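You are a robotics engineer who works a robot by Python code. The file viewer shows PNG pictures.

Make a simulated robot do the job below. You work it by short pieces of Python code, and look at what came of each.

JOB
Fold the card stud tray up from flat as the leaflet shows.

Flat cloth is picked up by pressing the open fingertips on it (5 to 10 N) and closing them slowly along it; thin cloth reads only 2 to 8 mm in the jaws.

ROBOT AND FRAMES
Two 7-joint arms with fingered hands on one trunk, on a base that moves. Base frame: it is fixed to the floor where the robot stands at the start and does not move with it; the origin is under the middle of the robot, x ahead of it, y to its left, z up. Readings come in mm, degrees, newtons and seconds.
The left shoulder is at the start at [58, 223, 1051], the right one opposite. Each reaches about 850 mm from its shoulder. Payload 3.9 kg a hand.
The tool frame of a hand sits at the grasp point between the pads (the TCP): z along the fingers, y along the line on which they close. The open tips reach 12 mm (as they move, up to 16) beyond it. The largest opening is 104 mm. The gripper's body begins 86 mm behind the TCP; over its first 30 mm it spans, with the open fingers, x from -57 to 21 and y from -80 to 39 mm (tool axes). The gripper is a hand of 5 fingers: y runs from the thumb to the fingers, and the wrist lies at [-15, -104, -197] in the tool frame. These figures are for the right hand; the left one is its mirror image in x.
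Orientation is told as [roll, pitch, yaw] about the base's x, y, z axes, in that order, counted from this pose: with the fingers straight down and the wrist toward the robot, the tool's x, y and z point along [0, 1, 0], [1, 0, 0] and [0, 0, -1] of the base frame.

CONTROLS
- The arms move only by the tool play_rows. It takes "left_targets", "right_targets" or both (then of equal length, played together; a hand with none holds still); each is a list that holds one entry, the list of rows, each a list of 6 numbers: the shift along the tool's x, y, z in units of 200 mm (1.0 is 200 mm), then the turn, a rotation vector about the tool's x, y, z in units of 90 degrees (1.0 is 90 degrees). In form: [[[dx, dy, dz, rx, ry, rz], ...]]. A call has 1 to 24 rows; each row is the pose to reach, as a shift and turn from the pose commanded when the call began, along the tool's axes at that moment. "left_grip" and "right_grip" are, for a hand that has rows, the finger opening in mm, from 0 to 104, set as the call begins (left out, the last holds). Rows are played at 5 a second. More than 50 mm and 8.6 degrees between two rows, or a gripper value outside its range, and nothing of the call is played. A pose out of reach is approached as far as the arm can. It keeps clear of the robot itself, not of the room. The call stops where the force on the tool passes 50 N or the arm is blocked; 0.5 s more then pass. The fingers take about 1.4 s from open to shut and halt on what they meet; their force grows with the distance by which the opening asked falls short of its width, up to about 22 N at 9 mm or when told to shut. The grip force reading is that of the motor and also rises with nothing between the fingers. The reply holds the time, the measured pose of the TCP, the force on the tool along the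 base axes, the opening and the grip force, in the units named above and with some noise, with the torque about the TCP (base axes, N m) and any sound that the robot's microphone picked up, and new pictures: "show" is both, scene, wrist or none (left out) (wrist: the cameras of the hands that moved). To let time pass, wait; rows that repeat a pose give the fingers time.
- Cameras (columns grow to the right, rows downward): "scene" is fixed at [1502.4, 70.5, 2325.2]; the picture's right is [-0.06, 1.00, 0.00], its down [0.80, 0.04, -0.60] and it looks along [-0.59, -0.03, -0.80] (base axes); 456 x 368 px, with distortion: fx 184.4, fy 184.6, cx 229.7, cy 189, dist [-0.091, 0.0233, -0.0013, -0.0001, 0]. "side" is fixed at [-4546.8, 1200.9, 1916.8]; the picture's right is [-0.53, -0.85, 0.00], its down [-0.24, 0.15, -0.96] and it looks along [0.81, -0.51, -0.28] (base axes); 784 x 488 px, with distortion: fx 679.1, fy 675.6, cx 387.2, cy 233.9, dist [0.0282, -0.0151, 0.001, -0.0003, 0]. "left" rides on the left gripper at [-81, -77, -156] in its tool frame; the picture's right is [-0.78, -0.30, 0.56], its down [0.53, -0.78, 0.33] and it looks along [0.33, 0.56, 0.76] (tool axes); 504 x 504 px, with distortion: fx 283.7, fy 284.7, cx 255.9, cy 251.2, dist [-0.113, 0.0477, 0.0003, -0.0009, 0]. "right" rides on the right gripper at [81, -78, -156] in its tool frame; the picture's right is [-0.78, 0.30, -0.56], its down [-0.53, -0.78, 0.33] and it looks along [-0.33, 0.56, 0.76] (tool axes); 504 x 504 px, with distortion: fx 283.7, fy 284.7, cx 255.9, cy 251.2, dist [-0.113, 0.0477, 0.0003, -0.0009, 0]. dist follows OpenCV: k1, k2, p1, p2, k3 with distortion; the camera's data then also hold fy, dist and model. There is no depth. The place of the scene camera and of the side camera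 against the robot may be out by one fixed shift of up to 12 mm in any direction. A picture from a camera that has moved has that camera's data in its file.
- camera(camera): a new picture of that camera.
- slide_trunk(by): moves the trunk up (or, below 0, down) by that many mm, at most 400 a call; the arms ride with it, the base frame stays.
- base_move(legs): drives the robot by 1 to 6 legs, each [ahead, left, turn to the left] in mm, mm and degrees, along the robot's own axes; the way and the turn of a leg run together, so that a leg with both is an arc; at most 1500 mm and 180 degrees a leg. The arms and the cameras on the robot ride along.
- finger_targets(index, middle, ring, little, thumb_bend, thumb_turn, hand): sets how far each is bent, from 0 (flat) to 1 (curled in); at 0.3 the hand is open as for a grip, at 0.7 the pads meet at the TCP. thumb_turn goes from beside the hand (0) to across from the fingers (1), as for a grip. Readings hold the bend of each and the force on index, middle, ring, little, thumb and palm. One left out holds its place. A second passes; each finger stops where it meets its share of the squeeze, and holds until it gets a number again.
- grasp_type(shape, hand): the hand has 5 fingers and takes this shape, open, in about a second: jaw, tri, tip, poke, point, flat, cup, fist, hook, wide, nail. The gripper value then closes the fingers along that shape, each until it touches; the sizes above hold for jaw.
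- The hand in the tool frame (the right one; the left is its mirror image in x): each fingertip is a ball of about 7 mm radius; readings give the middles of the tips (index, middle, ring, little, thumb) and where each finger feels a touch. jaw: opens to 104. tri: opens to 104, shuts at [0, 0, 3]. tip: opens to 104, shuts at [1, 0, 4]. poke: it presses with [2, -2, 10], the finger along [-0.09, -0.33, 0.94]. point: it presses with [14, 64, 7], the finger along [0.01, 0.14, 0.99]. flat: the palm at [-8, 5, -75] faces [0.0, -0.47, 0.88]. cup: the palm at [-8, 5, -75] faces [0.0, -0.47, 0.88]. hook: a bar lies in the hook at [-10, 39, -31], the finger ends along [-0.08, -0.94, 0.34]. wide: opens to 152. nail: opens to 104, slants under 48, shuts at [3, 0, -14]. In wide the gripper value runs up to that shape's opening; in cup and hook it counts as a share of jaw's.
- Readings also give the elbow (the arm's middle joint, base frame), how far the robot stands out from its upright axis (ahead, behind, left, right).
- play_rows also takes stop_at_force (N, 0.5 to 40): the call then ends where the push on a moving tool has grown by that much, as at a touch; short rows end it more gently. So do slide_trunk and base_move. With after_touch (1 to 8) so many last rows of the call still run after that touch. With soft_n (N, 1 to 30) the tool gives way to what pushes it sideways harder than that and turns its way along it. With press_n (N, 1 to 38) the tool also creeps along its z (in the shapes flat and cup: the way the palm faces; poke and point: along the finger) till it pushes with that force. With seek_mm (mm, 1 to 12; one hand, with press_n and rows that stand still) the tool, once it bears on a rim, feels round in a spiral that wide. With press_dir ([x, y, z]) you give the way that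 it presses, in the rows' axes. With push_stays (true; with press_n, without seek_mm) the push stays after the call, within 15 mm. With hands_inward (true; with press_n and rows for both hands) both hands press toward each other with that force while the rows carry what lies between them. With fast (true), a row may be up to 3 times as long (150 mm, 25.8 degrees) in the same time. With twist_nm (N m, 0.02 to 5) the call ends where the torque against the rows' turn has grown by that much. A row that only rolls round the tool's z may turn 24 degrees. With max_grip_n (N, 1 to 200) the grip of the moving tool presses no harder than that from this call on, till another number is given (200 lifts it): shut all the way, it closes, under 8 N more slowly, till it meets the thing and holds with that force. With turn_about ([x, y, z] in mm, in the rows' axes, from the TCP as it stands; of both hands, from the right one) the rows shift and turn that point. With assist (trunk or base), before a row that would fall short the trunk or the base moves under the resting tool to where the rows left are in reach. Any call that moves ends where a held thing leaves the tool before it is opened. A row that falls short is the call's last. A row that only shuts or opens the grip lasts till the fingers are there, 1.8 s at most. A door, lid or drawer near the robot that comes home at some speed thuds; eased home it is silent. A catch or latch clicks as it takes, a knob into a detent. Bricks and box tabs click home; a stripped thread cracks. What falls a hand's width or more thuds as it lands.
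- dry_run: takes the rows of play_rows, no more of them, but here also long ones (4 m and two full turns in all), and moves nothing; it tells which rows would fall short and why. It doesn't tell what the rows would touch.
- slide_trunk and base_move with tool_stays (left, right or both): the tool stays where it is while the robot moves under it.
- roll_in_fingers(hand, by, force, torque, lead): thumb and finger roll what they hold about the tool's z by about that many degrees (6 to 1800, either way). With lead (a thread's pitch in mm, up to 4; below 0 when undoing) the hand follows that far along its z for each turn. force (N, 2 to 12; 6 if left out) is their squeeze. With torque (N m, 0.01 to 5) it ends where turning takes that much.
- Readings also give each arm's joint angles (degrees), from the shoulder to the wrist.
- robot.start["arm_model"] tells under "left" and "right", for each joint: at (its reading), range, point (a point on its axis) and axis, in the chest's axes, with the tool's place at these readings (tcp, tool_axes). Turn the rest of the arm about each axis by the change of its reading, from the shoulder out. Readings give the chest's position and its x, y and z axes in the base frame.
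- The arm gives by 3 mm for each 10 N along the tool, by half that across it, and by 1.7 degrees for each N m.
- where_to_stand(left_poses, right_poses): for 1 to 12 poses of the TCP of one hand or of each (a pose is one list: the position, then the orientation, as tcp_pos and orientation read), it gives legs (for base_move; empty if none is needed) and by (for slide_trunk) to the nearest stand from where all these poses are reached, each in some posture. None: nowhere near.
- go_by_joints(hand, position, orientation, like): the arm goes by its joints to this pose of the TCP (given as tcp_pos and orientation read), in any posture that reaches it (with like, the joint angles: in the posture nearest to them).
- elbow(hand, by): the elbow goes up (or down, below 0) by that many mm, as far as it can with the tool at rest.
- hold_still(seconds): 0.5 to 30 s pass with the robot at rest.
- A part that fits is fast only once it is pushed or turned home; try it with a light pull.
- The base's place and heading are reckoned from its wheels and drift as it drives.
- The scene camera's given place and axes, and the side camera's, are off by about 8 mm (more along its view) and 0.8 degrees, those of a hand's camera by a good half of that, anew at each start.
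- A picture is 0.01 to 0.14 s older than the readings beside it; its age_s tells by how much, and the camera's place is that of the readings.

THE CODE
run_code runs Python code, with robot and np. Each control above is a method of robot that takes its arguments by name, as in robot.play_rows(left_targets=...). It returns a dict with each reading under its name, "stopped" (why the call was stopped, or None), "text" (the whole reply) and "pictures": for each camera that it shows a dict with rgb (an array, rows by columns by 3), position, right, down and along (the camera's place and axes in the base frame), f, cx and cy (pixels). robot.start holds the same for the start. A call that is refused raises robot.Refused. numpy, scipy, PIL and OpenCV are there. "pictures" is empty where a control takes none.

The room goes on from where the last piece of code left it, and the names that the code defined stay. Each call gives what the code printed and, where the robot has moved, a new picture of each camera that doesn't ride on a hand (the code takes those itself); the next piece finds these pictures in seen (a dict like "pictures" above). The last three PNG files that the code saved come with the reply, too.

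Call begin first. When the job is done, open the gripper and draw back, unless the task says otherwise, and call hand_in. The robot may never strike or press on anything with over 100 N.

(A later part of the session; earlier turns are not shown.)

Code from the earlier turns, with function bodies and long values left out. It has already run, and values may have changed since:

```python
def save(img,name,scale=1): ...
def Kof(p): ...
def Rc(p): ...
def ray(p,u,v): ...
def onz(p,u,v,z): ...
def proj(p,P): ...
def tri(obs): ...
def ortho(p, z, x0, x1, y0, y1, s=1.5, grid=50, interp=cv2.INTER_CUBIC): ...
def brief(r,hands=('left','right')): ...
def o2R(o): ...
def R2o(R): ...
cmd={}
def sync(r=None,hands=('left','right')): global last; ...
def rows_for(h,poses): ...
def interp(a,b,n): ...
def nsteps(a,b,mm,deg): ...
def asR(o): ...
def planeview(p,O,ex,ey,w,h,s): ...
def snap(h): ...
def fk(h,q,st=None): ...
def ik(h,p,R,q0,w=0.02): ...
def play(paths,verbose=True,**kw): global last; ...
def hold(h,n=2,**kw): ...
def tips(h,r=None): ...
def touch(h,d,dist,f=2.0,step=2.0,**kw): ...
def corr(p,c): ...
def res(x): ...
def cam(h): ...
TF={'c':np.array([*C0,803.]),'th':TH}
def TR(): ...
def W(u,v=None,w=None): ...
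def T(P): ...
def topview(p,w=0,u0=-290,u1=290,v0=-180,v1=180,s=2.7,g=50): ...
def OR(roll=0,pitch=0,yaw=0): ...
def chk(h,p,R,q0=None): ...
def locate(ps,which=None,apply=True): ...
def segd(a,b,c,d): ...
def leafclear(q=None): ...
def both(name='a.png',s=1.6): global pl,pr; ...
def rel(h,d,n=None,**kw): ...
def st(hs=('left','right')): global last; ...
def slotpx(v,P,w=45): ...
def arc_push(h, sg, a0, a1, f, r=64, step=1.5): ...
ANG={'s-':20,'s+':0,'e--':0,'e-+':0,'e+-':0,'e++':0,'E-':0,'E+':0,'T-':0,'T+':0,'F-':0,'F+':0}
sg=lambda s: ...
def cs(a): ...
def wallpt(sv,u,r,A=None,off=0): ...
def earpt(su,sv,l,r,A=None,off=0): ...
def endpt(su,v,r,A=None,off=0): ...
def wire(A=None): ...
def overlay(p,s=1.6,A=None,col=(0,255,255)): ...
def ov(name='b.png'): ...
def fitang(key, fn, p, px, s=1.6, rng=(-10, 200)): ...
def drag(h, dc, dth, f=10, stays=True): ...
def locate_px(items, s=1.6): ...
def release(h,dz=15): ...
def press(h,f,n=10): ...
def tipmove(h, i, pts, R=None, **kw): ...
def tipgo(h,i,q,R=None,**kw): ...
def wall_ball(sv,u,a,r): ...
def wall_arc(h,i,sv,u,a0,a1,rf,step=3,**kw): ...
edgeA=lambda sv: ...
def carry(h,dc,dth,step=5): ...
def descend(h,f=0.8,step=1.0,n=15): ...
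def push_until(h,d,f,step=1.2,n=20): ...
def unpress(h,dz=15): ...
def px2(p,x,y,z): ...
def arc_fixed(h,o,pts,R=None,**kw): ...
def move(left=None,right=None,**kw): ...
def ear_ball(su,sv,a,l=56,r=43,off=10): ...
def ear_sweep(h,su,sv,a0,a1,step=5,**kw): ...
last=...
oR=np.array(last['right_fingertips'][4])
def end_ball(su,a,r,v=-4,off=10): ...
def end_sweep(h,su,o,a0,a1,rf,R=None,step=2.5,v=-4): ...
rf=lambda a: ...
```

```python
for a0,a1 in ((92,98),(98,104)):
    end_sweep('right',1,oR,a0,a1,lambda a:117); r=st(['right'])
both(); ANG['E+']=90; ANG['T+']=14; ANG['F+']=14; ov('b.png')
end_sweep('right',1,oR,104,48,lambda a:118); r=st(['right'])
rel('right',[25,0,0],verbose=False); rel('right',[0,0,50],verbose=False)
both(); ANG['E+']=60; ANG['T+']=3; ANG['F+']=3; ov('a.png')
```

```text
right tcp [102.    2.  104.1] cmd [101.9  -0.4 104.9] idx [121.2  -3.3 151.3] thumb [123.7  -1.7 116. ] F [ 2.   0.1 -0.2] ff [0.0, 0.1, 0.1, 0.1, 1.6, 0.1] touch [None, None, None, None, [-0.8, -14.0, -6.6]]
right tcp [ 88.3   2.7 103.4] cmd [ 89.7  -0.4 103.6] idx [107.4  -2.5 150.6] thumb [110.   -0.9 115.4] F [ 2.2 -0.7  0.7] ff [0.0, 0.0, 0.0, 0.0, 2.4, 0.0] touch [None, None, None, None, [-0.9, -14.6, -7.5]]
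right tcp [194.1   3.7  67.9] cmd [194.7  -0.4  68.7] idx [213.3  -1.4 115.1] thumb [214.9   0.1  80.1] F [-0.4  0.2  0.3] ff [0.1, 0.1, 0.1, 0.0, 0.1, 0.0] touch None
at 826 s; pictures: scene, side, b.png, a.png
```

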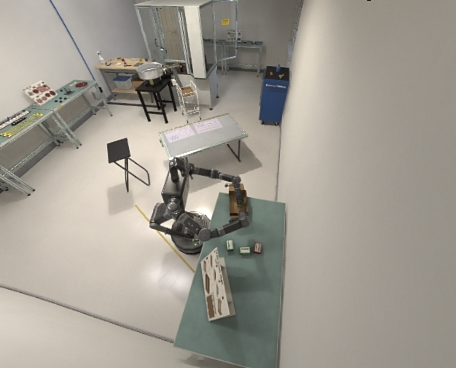

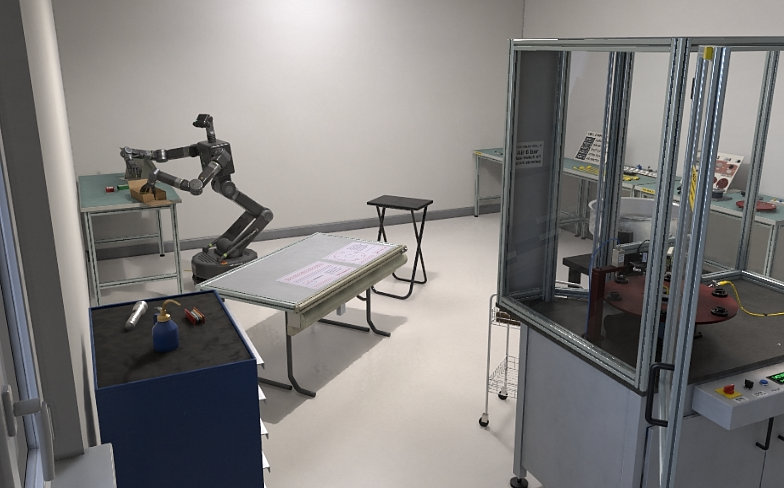

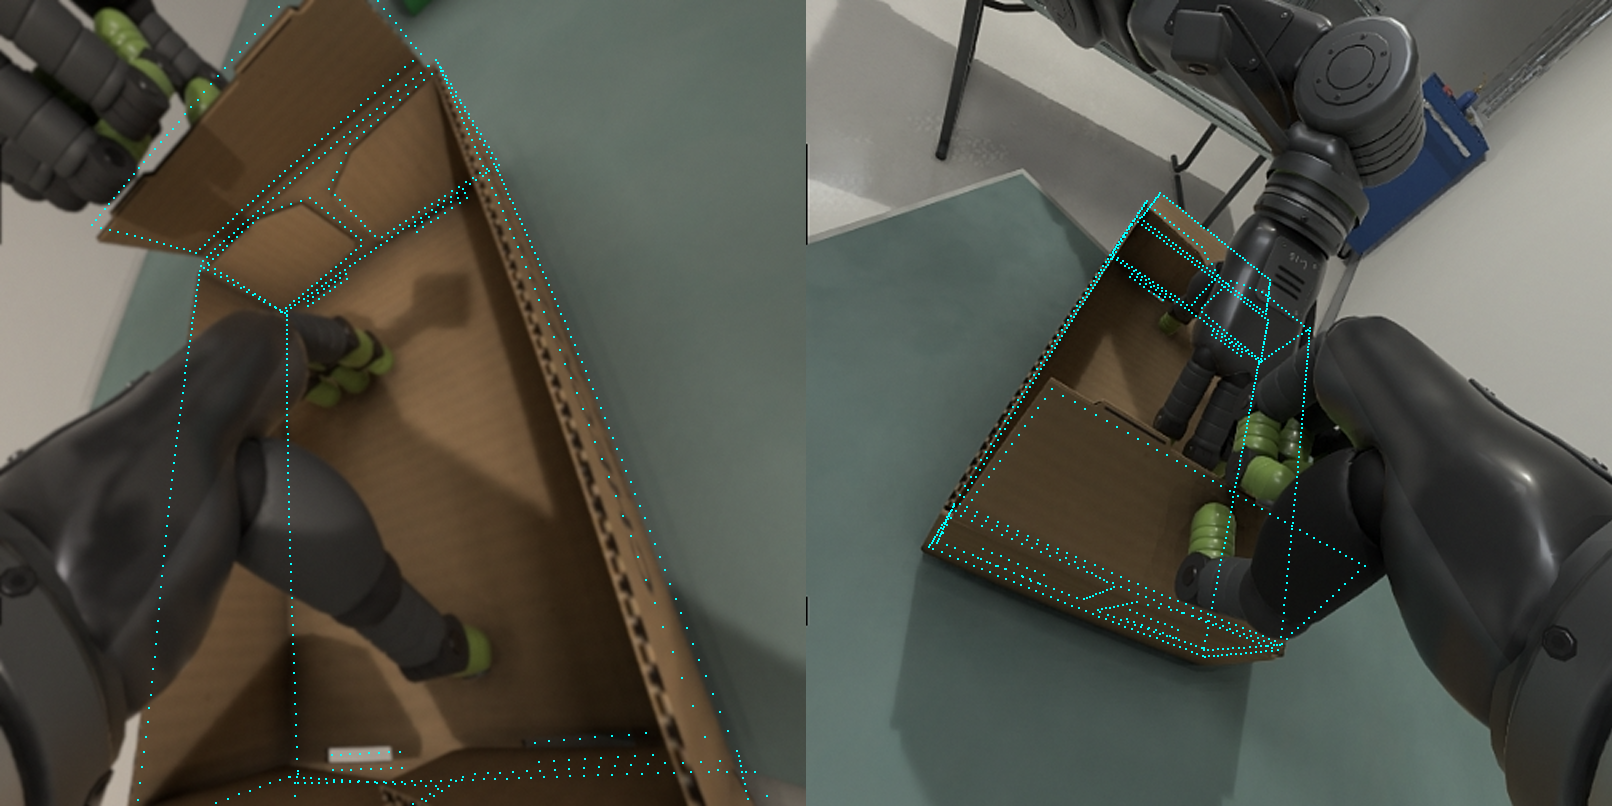

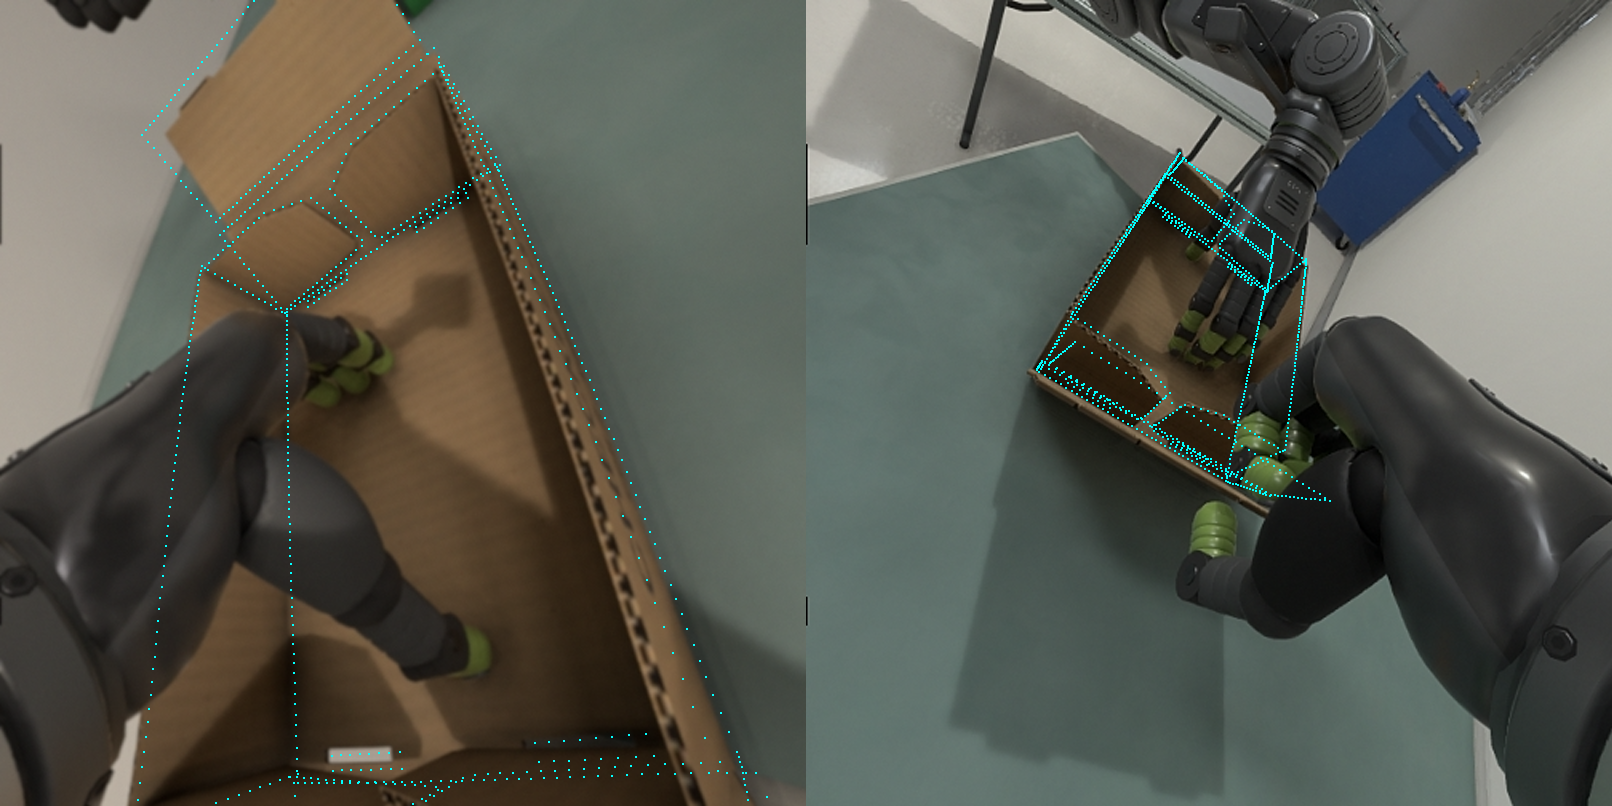

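```python
ANG['E+']=59; ANG['T+']=0; ANG['F+']=0
unpress('left',15)
move(left=(W(-40,-5,120),OR(0,0,10)),mm=20,verbose=False)
move(left=(W(-265,0,110),OR(0,-8,2)),right=(W(200,0,165),OR(0,0,175)),verbose=False)
robot.grasp_type(shape='wide',hand='right'); robot.grasp_type(shape='nail',hand='left')
r=play({'left':[cmd['left']]*12,'right':[cmd['right']]*12},left_grip=22,right_grip=118,verbose=False)
r=robot.finger_targets(index=0.95,hand='left'); r=robot.hold_still(seconds=1); sync(r); print(r['left_fingertips'])
move(right=(W(28,-5,150),OR(0,-0.5,170)),verbose=False)
move(right=(W(28,-5,14),OR(0,-0.5,170)),mm=15,verbose=False); press('right',20,14)
oL=np.array(last['left_fingertips'][4])
tipgo('left',4,[-280,-4,40],verbose=False); tipgo('left',4,[-280,-4,-11],mm=10,verbose=False); st(['left']); print(last['left_joint angles'])
both(); ov('a.png')
```

```text
[[-5.2, -11.8, -49.6], [8.8, -4.3, -46.8], [25.1, -6.5, -55.4], [35.6, -7.8, -60.8], [-1.4, -19.3, -14.9]]
right tcp [30.2 -4.7  5.3] cmd [30.6 -4.6  5.4] idx [-35.2   1.3   7.7] thumb [ 96.5 -15.5   6.7] F [ 5.  -2.8 20.5] ff [0.1, 12.5, 0.1, 0.0, 7.8, 0.0] touch [None, [-8.0, 71.3, 6.0], None, None, [3.4, -72.0, 4.1]]
left tcp [-258.9    1.1  -22.4] cmd [-258.9   -1.8  -23. ] idx [-277.4   -4.8   25. ] thumb [-280.    -1.1  -10.4] F [ 0.   0.2 -0.1] ff [0.0, 0.0, 0.1, 0.1, 0.0, 0.0] touch None
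[47.7, 39.9, -21.8, 70.8, 89.2, -91.1, -73.3]
at 855 s; pictures: scene, side, a.png
```

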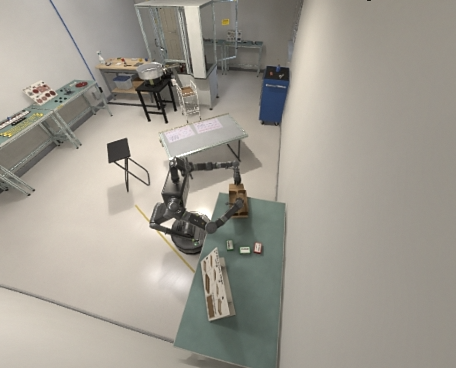

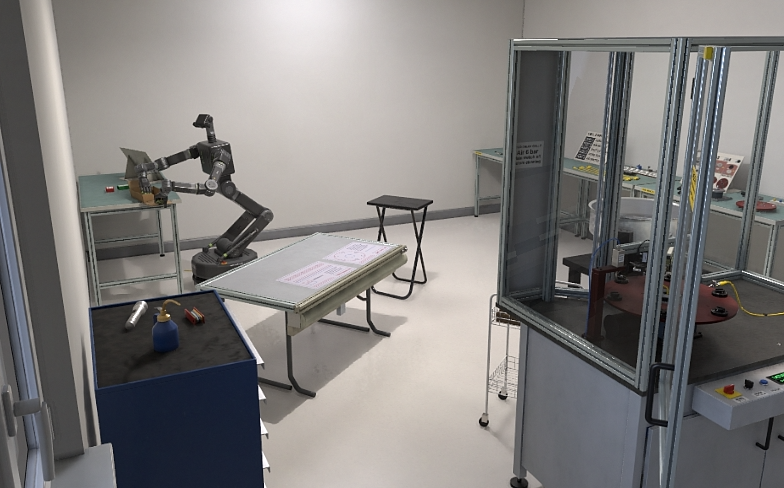

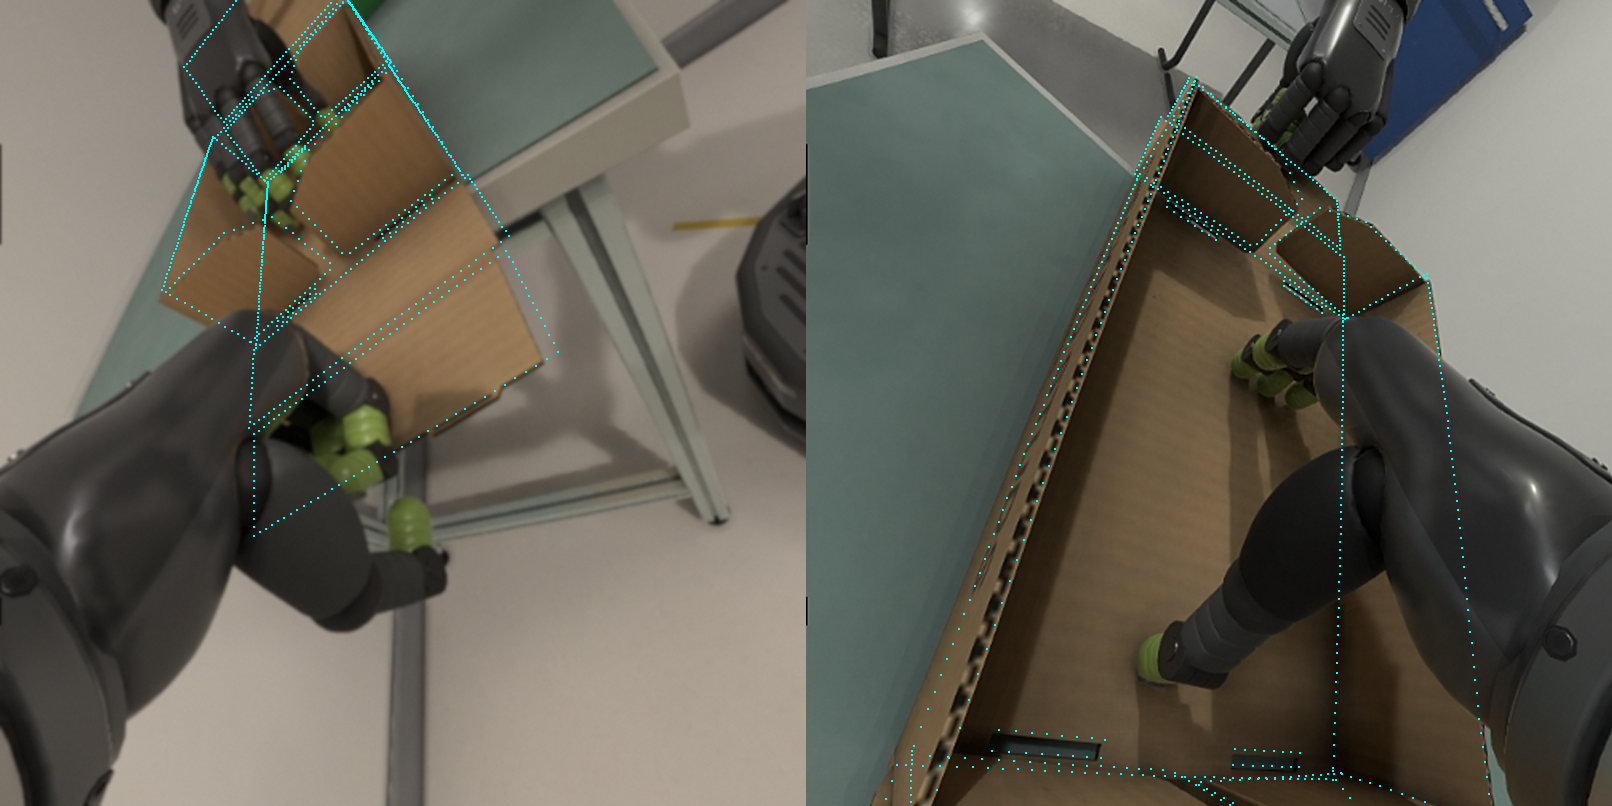

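```python
tipgo('left',4,[-251,-3,-11],mm=3,verbose=False); st(['left'])
for a0,a1 in ((0,28),(28,55),(55,80),(80,94),(94,103)):
    end_sweep('left',-1,oL,a0,a1,rf); r=st(['left'])
    if np.linalg.norm(r['left_mean force'])>6: break
both(); ANG['E-']=90; ANG['T-']=14; ANG['F-']=14; ov('b.png')
```

```text
left tcp [-229.4    0.5  -22. ] cmd [-229.9   -0.8  -23. ] idx [-247.9   -5.4   25.4] thumb [-250.6   -1.7  -10. ] F [ 0.   0.1 -0.6] ff [0.1, 0.2, 0.0, 0.1, 0.1, 0.0] touch None
left tcp [-219.7   -1.3   34.7] cmd [-219.5   -1.8   36. ] idx [-238.2   -7.2   82.1] thumb [-241.3   -4.1   47.2] F [-0.  -0.2 -1.1] ff [0.0, 0.0, 0.0, 0.0, 1.2, 0.0] touch [None, None, None, None, [-1.4, -15.2, -19.3]]
left tcp [-183.6   -0.1   79.6] cmd [-184.6   -1.8   80.2] idx [-202.1   -6.   127. ] thumb [-205.2   -2.9   92.1] F [-1.1  0.  -0.1] ff [0.1, 0.0, 0.0, 0.1, 1.2, 0.0] touch [None, None, None, None, [-1.8, -13.5, -17.7]]
left tcp [-137.1    0.   102.4] cmd [-138.2   -1.8  102.6] idx [-155.7   -5.8  149.8] thumb [-158.7   -2.7  114.9] F [-1.  -0.2 -0.3] ff [0.1, 0.0, 0.0, 0.0, 0.9, 0.0] touch [None, None, None, None, [-2.0, -13.3, -13.7]]
left tcp [-109.7   -0.5  106.4] cmd [-109.7   -1.8  105.7] idx [-128.2   -6.4  153.8] thumb [-131.3   -3.4  119. ] F [-0.9 -0.4  0.7] ff [0.0, 0.0, 0.1, 0.0, 1.1, 0.0] touch [None, None, None, None, [2.3, -14.0, -7.0]]
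left tcp [-90.5  -1.2 103.4] cmd [-91.3  -1.8 104.2] idx [-109.    -7.   150.9] thumb [-112.1   -4.   116. ] F [-2.3  0.   0.3] ff [0.0, 0.0, 0.1, 0.0, 2.0, 0.1] touch [None, None, None, None, [2.1, -13.9, -6.5]]
at 871 s; pictures: scene, side, a.png, b.png
```

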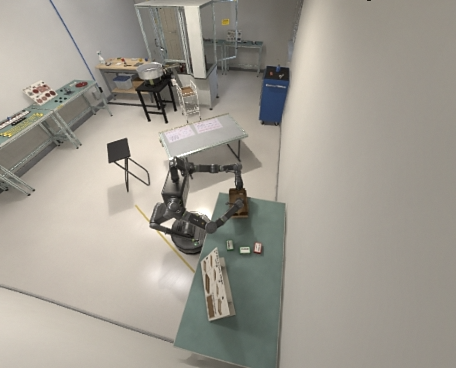

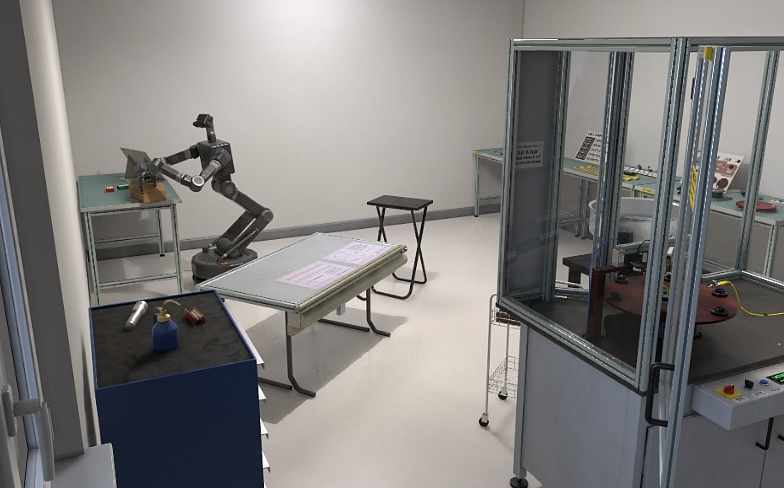

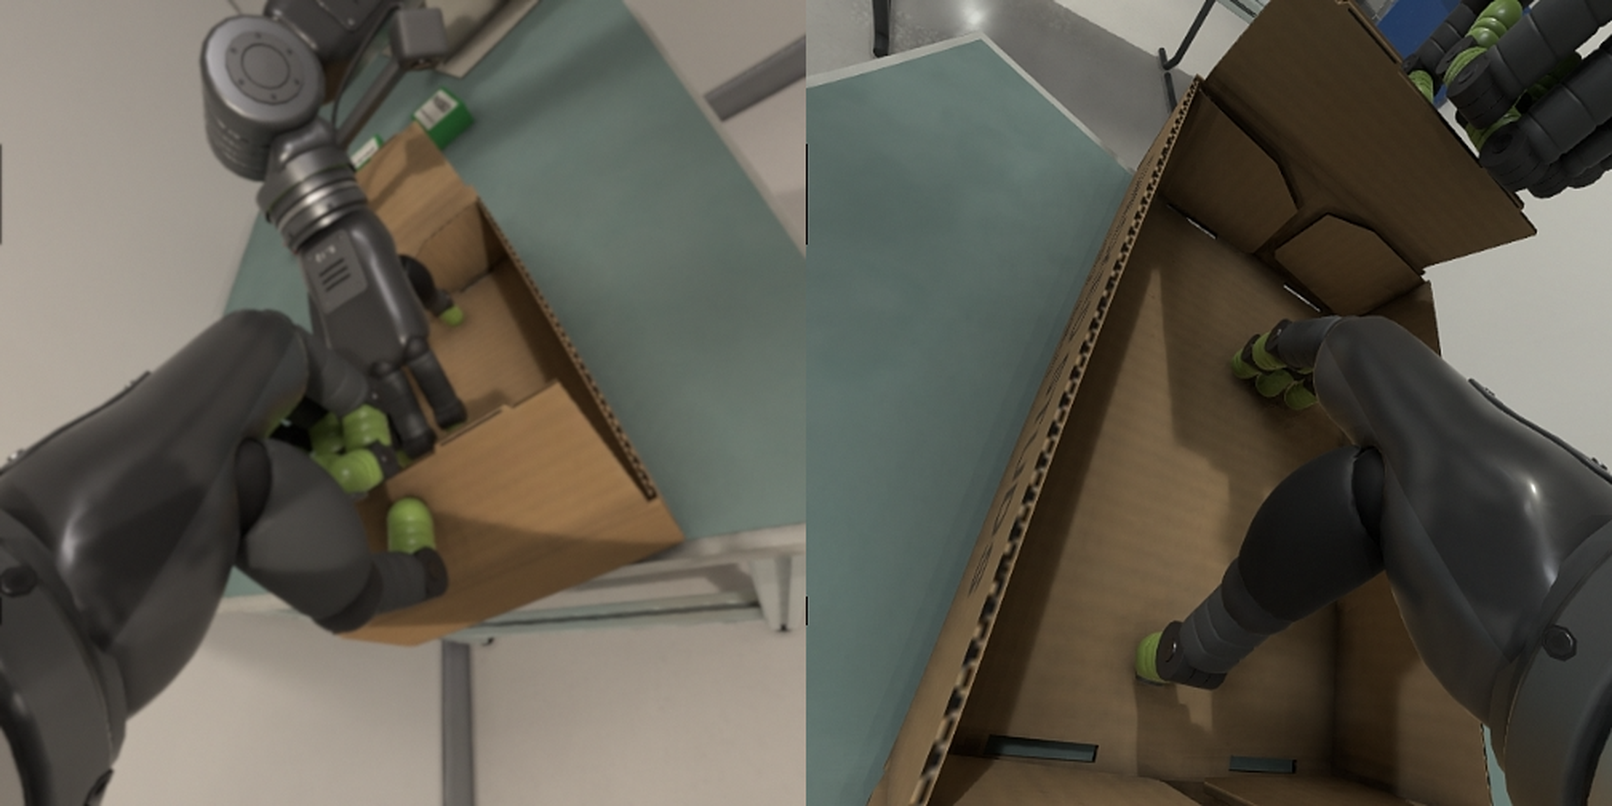

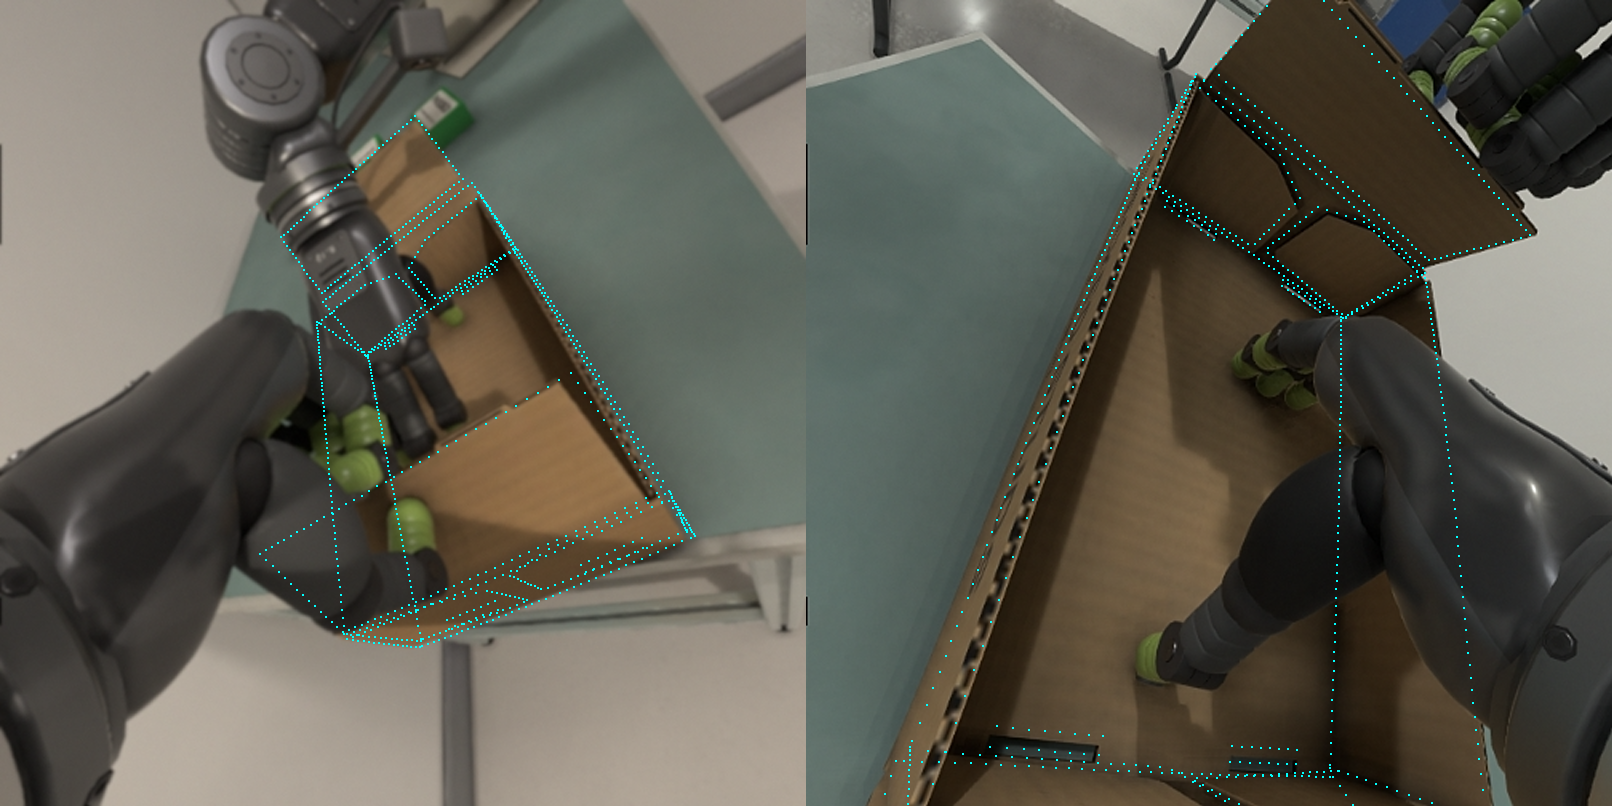

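```python
end_sweep('left',-1,oL,103,48,lambda a:118,step=4); rel('left',[-45,0,10],verbose=False)
robot.grasp_type(shape='jaw',hand='left'); r=hold('left',10,left_grip=32); r=robot.hold_still(seconds=0.5); sync(r,('left',)); print(r['left_fingertips'],r['left_opening'])
ANG['E-']=59; ANG['T-']=0; ANG['F-']=0
def flap_ball(su,phi,r,v=0,off=8.5):
    c,s=cs(phi); c2,s2=cs(phi/2)
    return np.array([su*(129.5-7*s2-r*s+off*c),v,62+7*c2+r*c+off*s])
oF=np.mean(np.array(last['left_fingertips'])[:2],0); print(oF)
RJ=OR(0,-15,0)
for ph,r_ in ((0,52),(45,45),(90,33),(135,35)): print(flap_ball(-1,ph,r_),chk('left',W(flap_ball(-1,ph,r_,-6))-RJ@oF,RJ))
move(left=(W(end_ball(-1,44,120,-6))-RJ@oF,RJ),mm=10,verbose=False); st(['left'])
both(); ov('b.png')
```

```text
[[-5.6, 22.7, 4.1], [11.3, 22.8, 3.0], [27.1, 24.0, 0.2], [43.3, 26.0, -12.4], [0.1, -24.2, 3.5]] 32.6
[ 2.9 22.8  3.5]
[-138.    0.  121.] (array([ 58.,  34., -22.,  82.,  94., -95., -53.]), np.float64(0.0), array([ 140., -252.,  938.]))
[-101.     0.   106.3] (array([ 58.,  31., -24.,  83.,  91., -92., -51.]), np.float64(0.0), array([ 157., -245.,  928.]))
[-91.6   0.   75.4] (array([ 55.,  30., -25.,  82.,  89., -89., -54.]), np.float64(0.0), array([ 163., -251.,  914.]))
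[-92.3   0.   45.9] (array([ 52.,  30., -25.,  81.,  88., -87., -57.]), np.float64(0.0), array([ 165., -260.,  903.]))
left tcp [-246.6   -8.5   74.3] cmd [-245.2   -8.8   73.7] idx [-223.6  -14.2   76.1] thumb [-269.1   -8.3   64.7] F [-0.3  0.1 -0.1] ff [0.0, 0.1, 0.0, 0.1, 0.0, 0.0] touch None
at 882 s; pictures: scene, side, a.png, b.png
```

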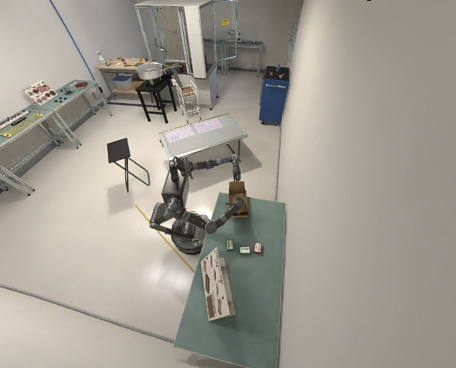

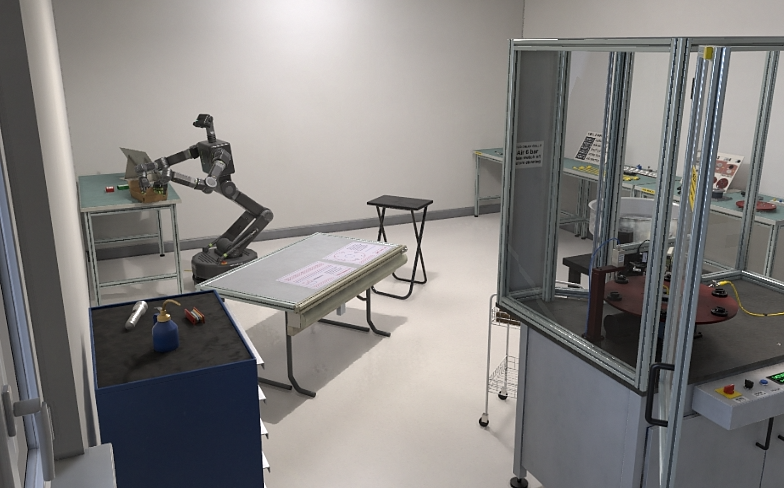

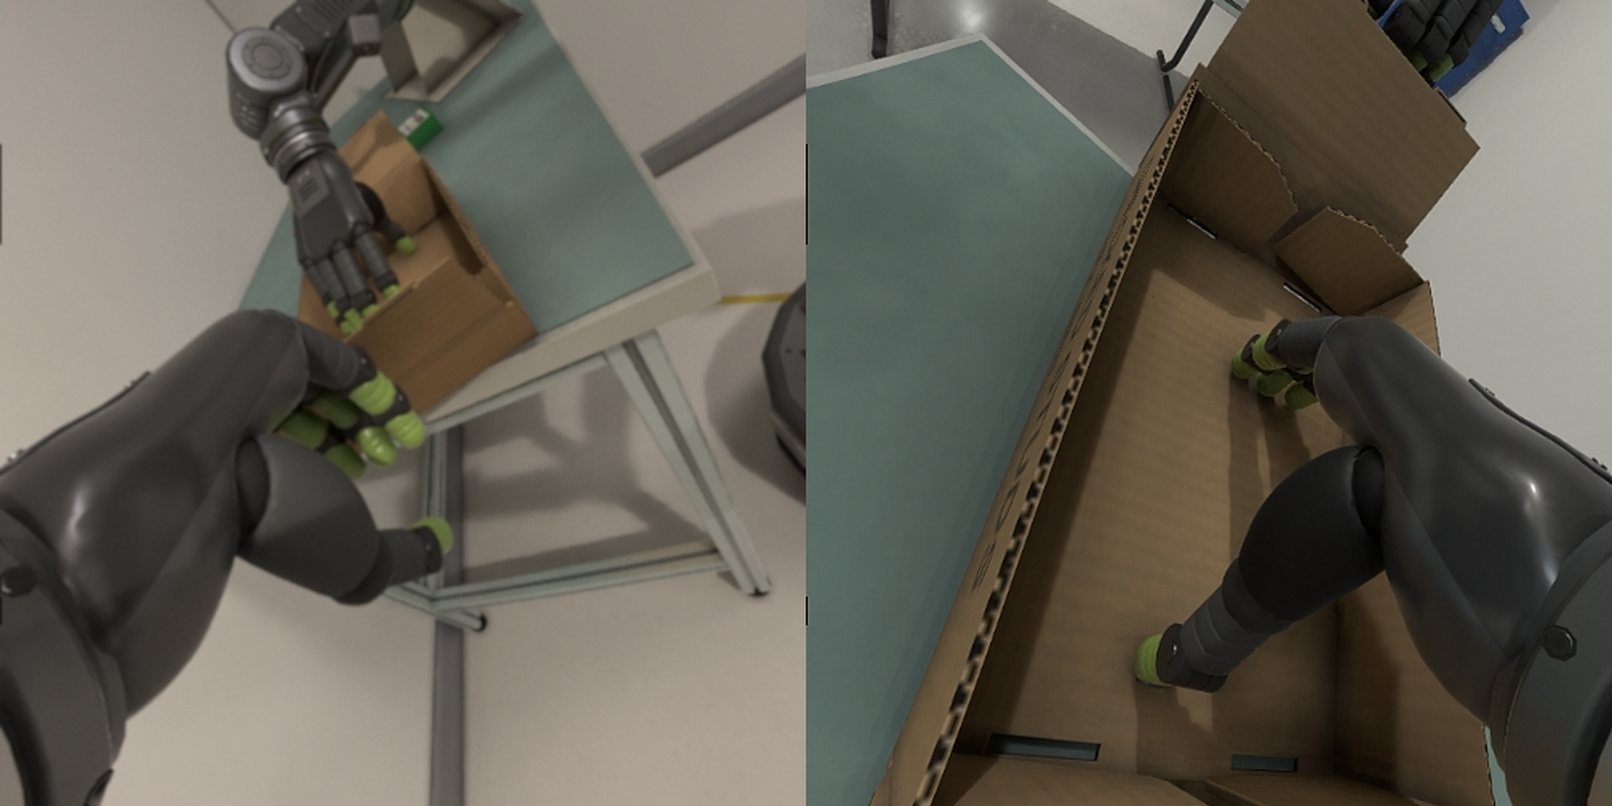

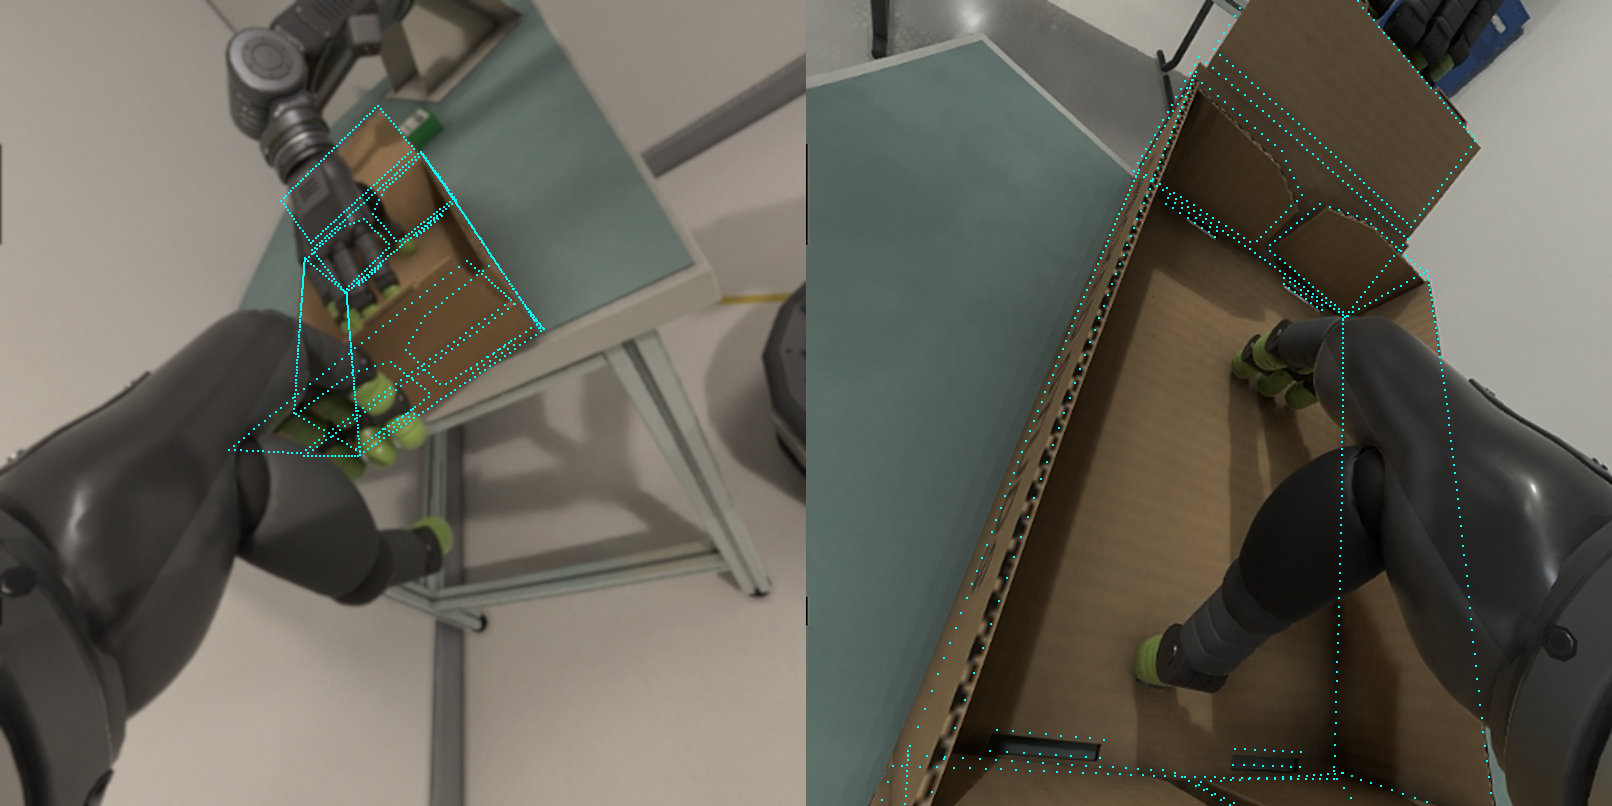

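```python
TF['c']=W(0.7,0,0)
def fpath(h,o,pts,R,**kw): return play({h:[(W(q)-R@o,R) for q in pts]},verbose=False,**kw)
fpath('left',oF,[end_ball(-1,a,120,-6) for a in np.linspace(44,88,16)[1:]],RJ); st(['left'])
rF=lambda ph:np.interp(ph,[0,30,60,90],[50,47,41,33])
for a0,a1 in ((0,35),(35,65),(65,88)):
    fpath('left',oF,[flap_ball(-1,a,rF(a),-6) for a in np.linspace(a0,a1,9)[1:]],RJ); r=st(['left'])
    if np.linalg.norm(r['left_mean force'])>12: break
st(['right']); both(); ANG['E-']=90; ANG['T-']=44; ANG['F-']=44; ov('b.png')
```

```text
left tcp [-167.2  -10.3  116.6] cmd [-166.1   -8.8  117.1] idx [-144.2  -15.9  118.5] thumb [-189.7  -10.2  107. ] F [-0.7  0.   0.2] ff [0.1, 0.4, 0.1, 0.1, 0.0, 0.0] touch [None, [11.4, 44.0, -1.8], None, None, None]
left tcp [-131.5   -8.7  108.2] cmd [-130.9   -8.8  108.8] idx [-108.5  -14.3  110.2] thumb [-153.9   -8.6   98.5] F [-1.9 -0.5  0.4] ff [0.0, 1.9, 0.0, 0.0, 0.0, 0.0] touch [None, [10.9, 41.1, 0.1], None, None, None]
left tcp [-117.7  -10.5   90.3] cmd [-116.3   -8.8   89.9] idx [-94.7 -16.1  92.3] thumb [-140.1  -10.4   80.6] F [-1.1  0.   3.1] ff [3.4, 0.0, 0.0, 0.0, 0.0, 0.0] touch [[-9.8, 24.6, 11.3], None, None, None, None]
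left tcp [-115.   -10.1   76. ] cmd [-114.3   -8.8   74.2] idx [-92.3 -16.8  77.2] thumb [-137.4   -9.9   66.4] F [0.2 0.5 3.1] ff [3.2, 0.0, 0.1, 0.0, 0.0, 0.0] touch [[-8.9, 22.9, 11.9], None, None, None, None]
right tcp [28.7 -3.7  4.3] cmd [29.9 -4.6  5.4] idx [-34.6   1.5   5.9] thumb [ 94.5 -16.4   5.3] F [ 2.9 -1.3 20. ] ff [0.5, 10.3, 0.1, 0.0, 8.9, 0.1] touch [[6.4, 63.3, 6.0], [-8.0, 71.2, 5.9], None, None, [2.7, -72.8, 3.0]]
at 895 s; pictures: scene, side, a.png, b.png
```

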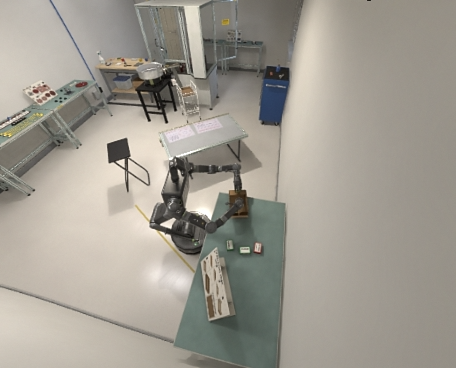

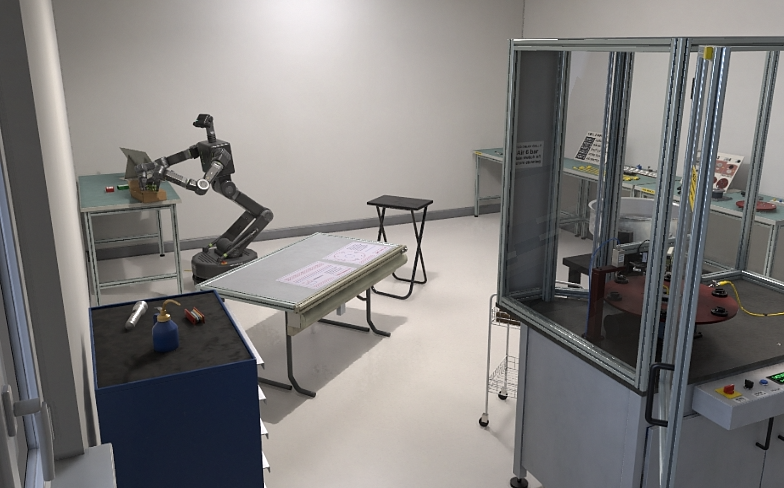

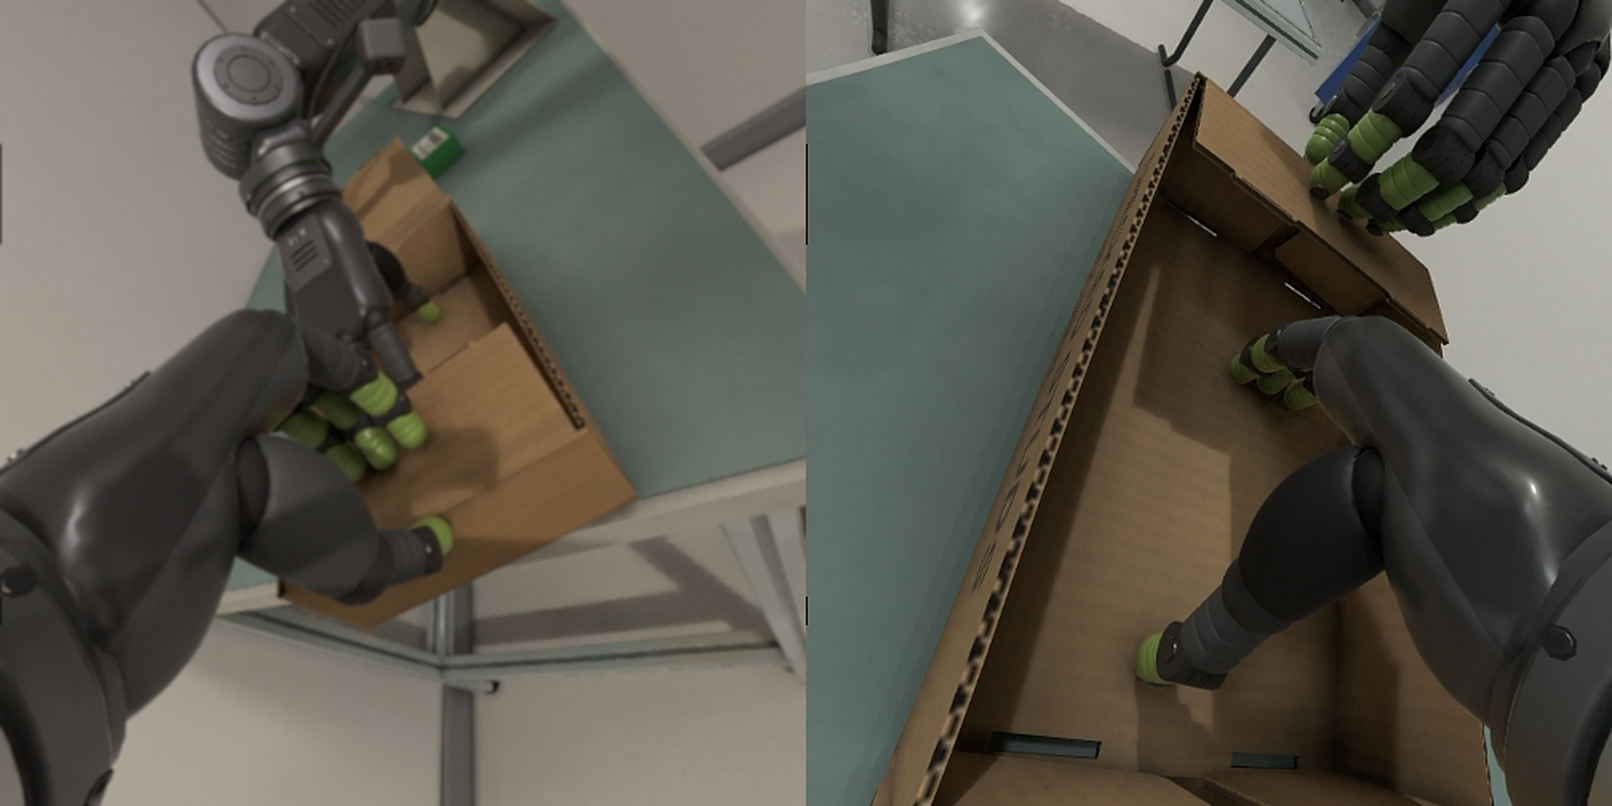

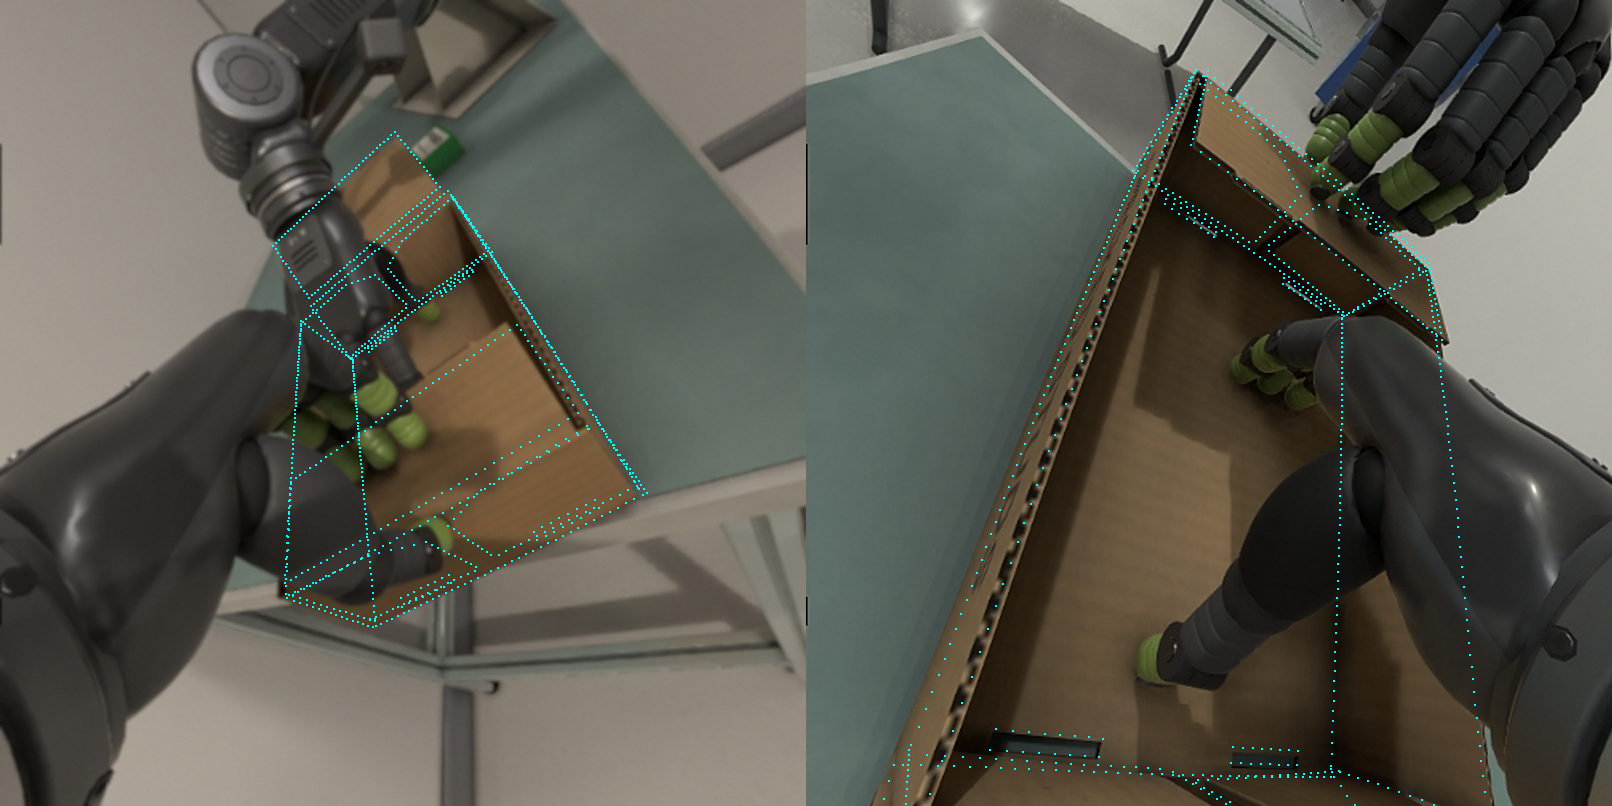

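```python
rel('left',[-1.5,0,-6],n=3,verbose=False); st(['left'])
for i in range(4):
    rel('left',[0.4,0,-6],n=3,verbose=False); r=st(['left'])
    if np.linalg.norm(r['left_mean force'])>14: break
both(); ANG['T-']=66; ANG['F-']=66; ov('b.png')
```

```text
left tcp [-114.    -9.4   70. ] cmd [-115.8   -8.8   68.2] idx [-91.3 -15.6  71.8] thumb [-136.5   -9.4   60.3] F [0.3 1.3 3.7] ff [0.0, 3.3, 0.0, 0.1, 0.0, 0.0] touch [None, [10.0, 21.8, 11.5], None, None, None]
left tcp [-115.7  -10.7   62.6] cmd [-115.4   -8.9   62.2] idx [-93.  -16.9  64.4] thumb [-138.1  -10.6   52.9] F [0.9 0.4 3.1] ff [0.0, 3.2, 0.0, 0.0, 0.0, 0.1] touch [None, [12.0, 20.8, 12.4], None, None, None]
left tcp [-114.1   -9.6   57.3] cmd [-115.    -8.9   56.2] idx [-91.4 -15.9  59. ] thumb [-136.5   -9.5   47.7] F [-0.2  0.5  2.8] ff [0.0, 2.7, 0.1, 0.0, 0.0, 0.0] touch [None, [13.5, 20.6, 11.3], None, None, None]
left tcp [-113.9   -9.8   51.6] cmd [-114.6   -8.9   50.2] idx [-91.2 -16.   53.4] thumb [-136.3   -9.6   41.9] F [ 0.6 -0.3  2.8] ff [0.1, 2.9, 0.0, 0.0, 0.0, 0.0] touch [None, [14.1, 21.4, 11.8], None, None, None]
left tcp [-114.3   -9.4   45.7] cmd [-114.2   -8.9   44.2] idx [-91.6 -15.4  48.4] thumb [-136.8   -9.2   36. ] F [ 1.6 -0.2  4. ] ff [0.3, 3.4, 0.0, 0.0, 0.0, 0.0] touch [[-5.1, 18.2, 7.0], [13.2, 20.6, 11.0], None, None, None]
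at 902 s; pictures: scene, side, a.png, b.png
```

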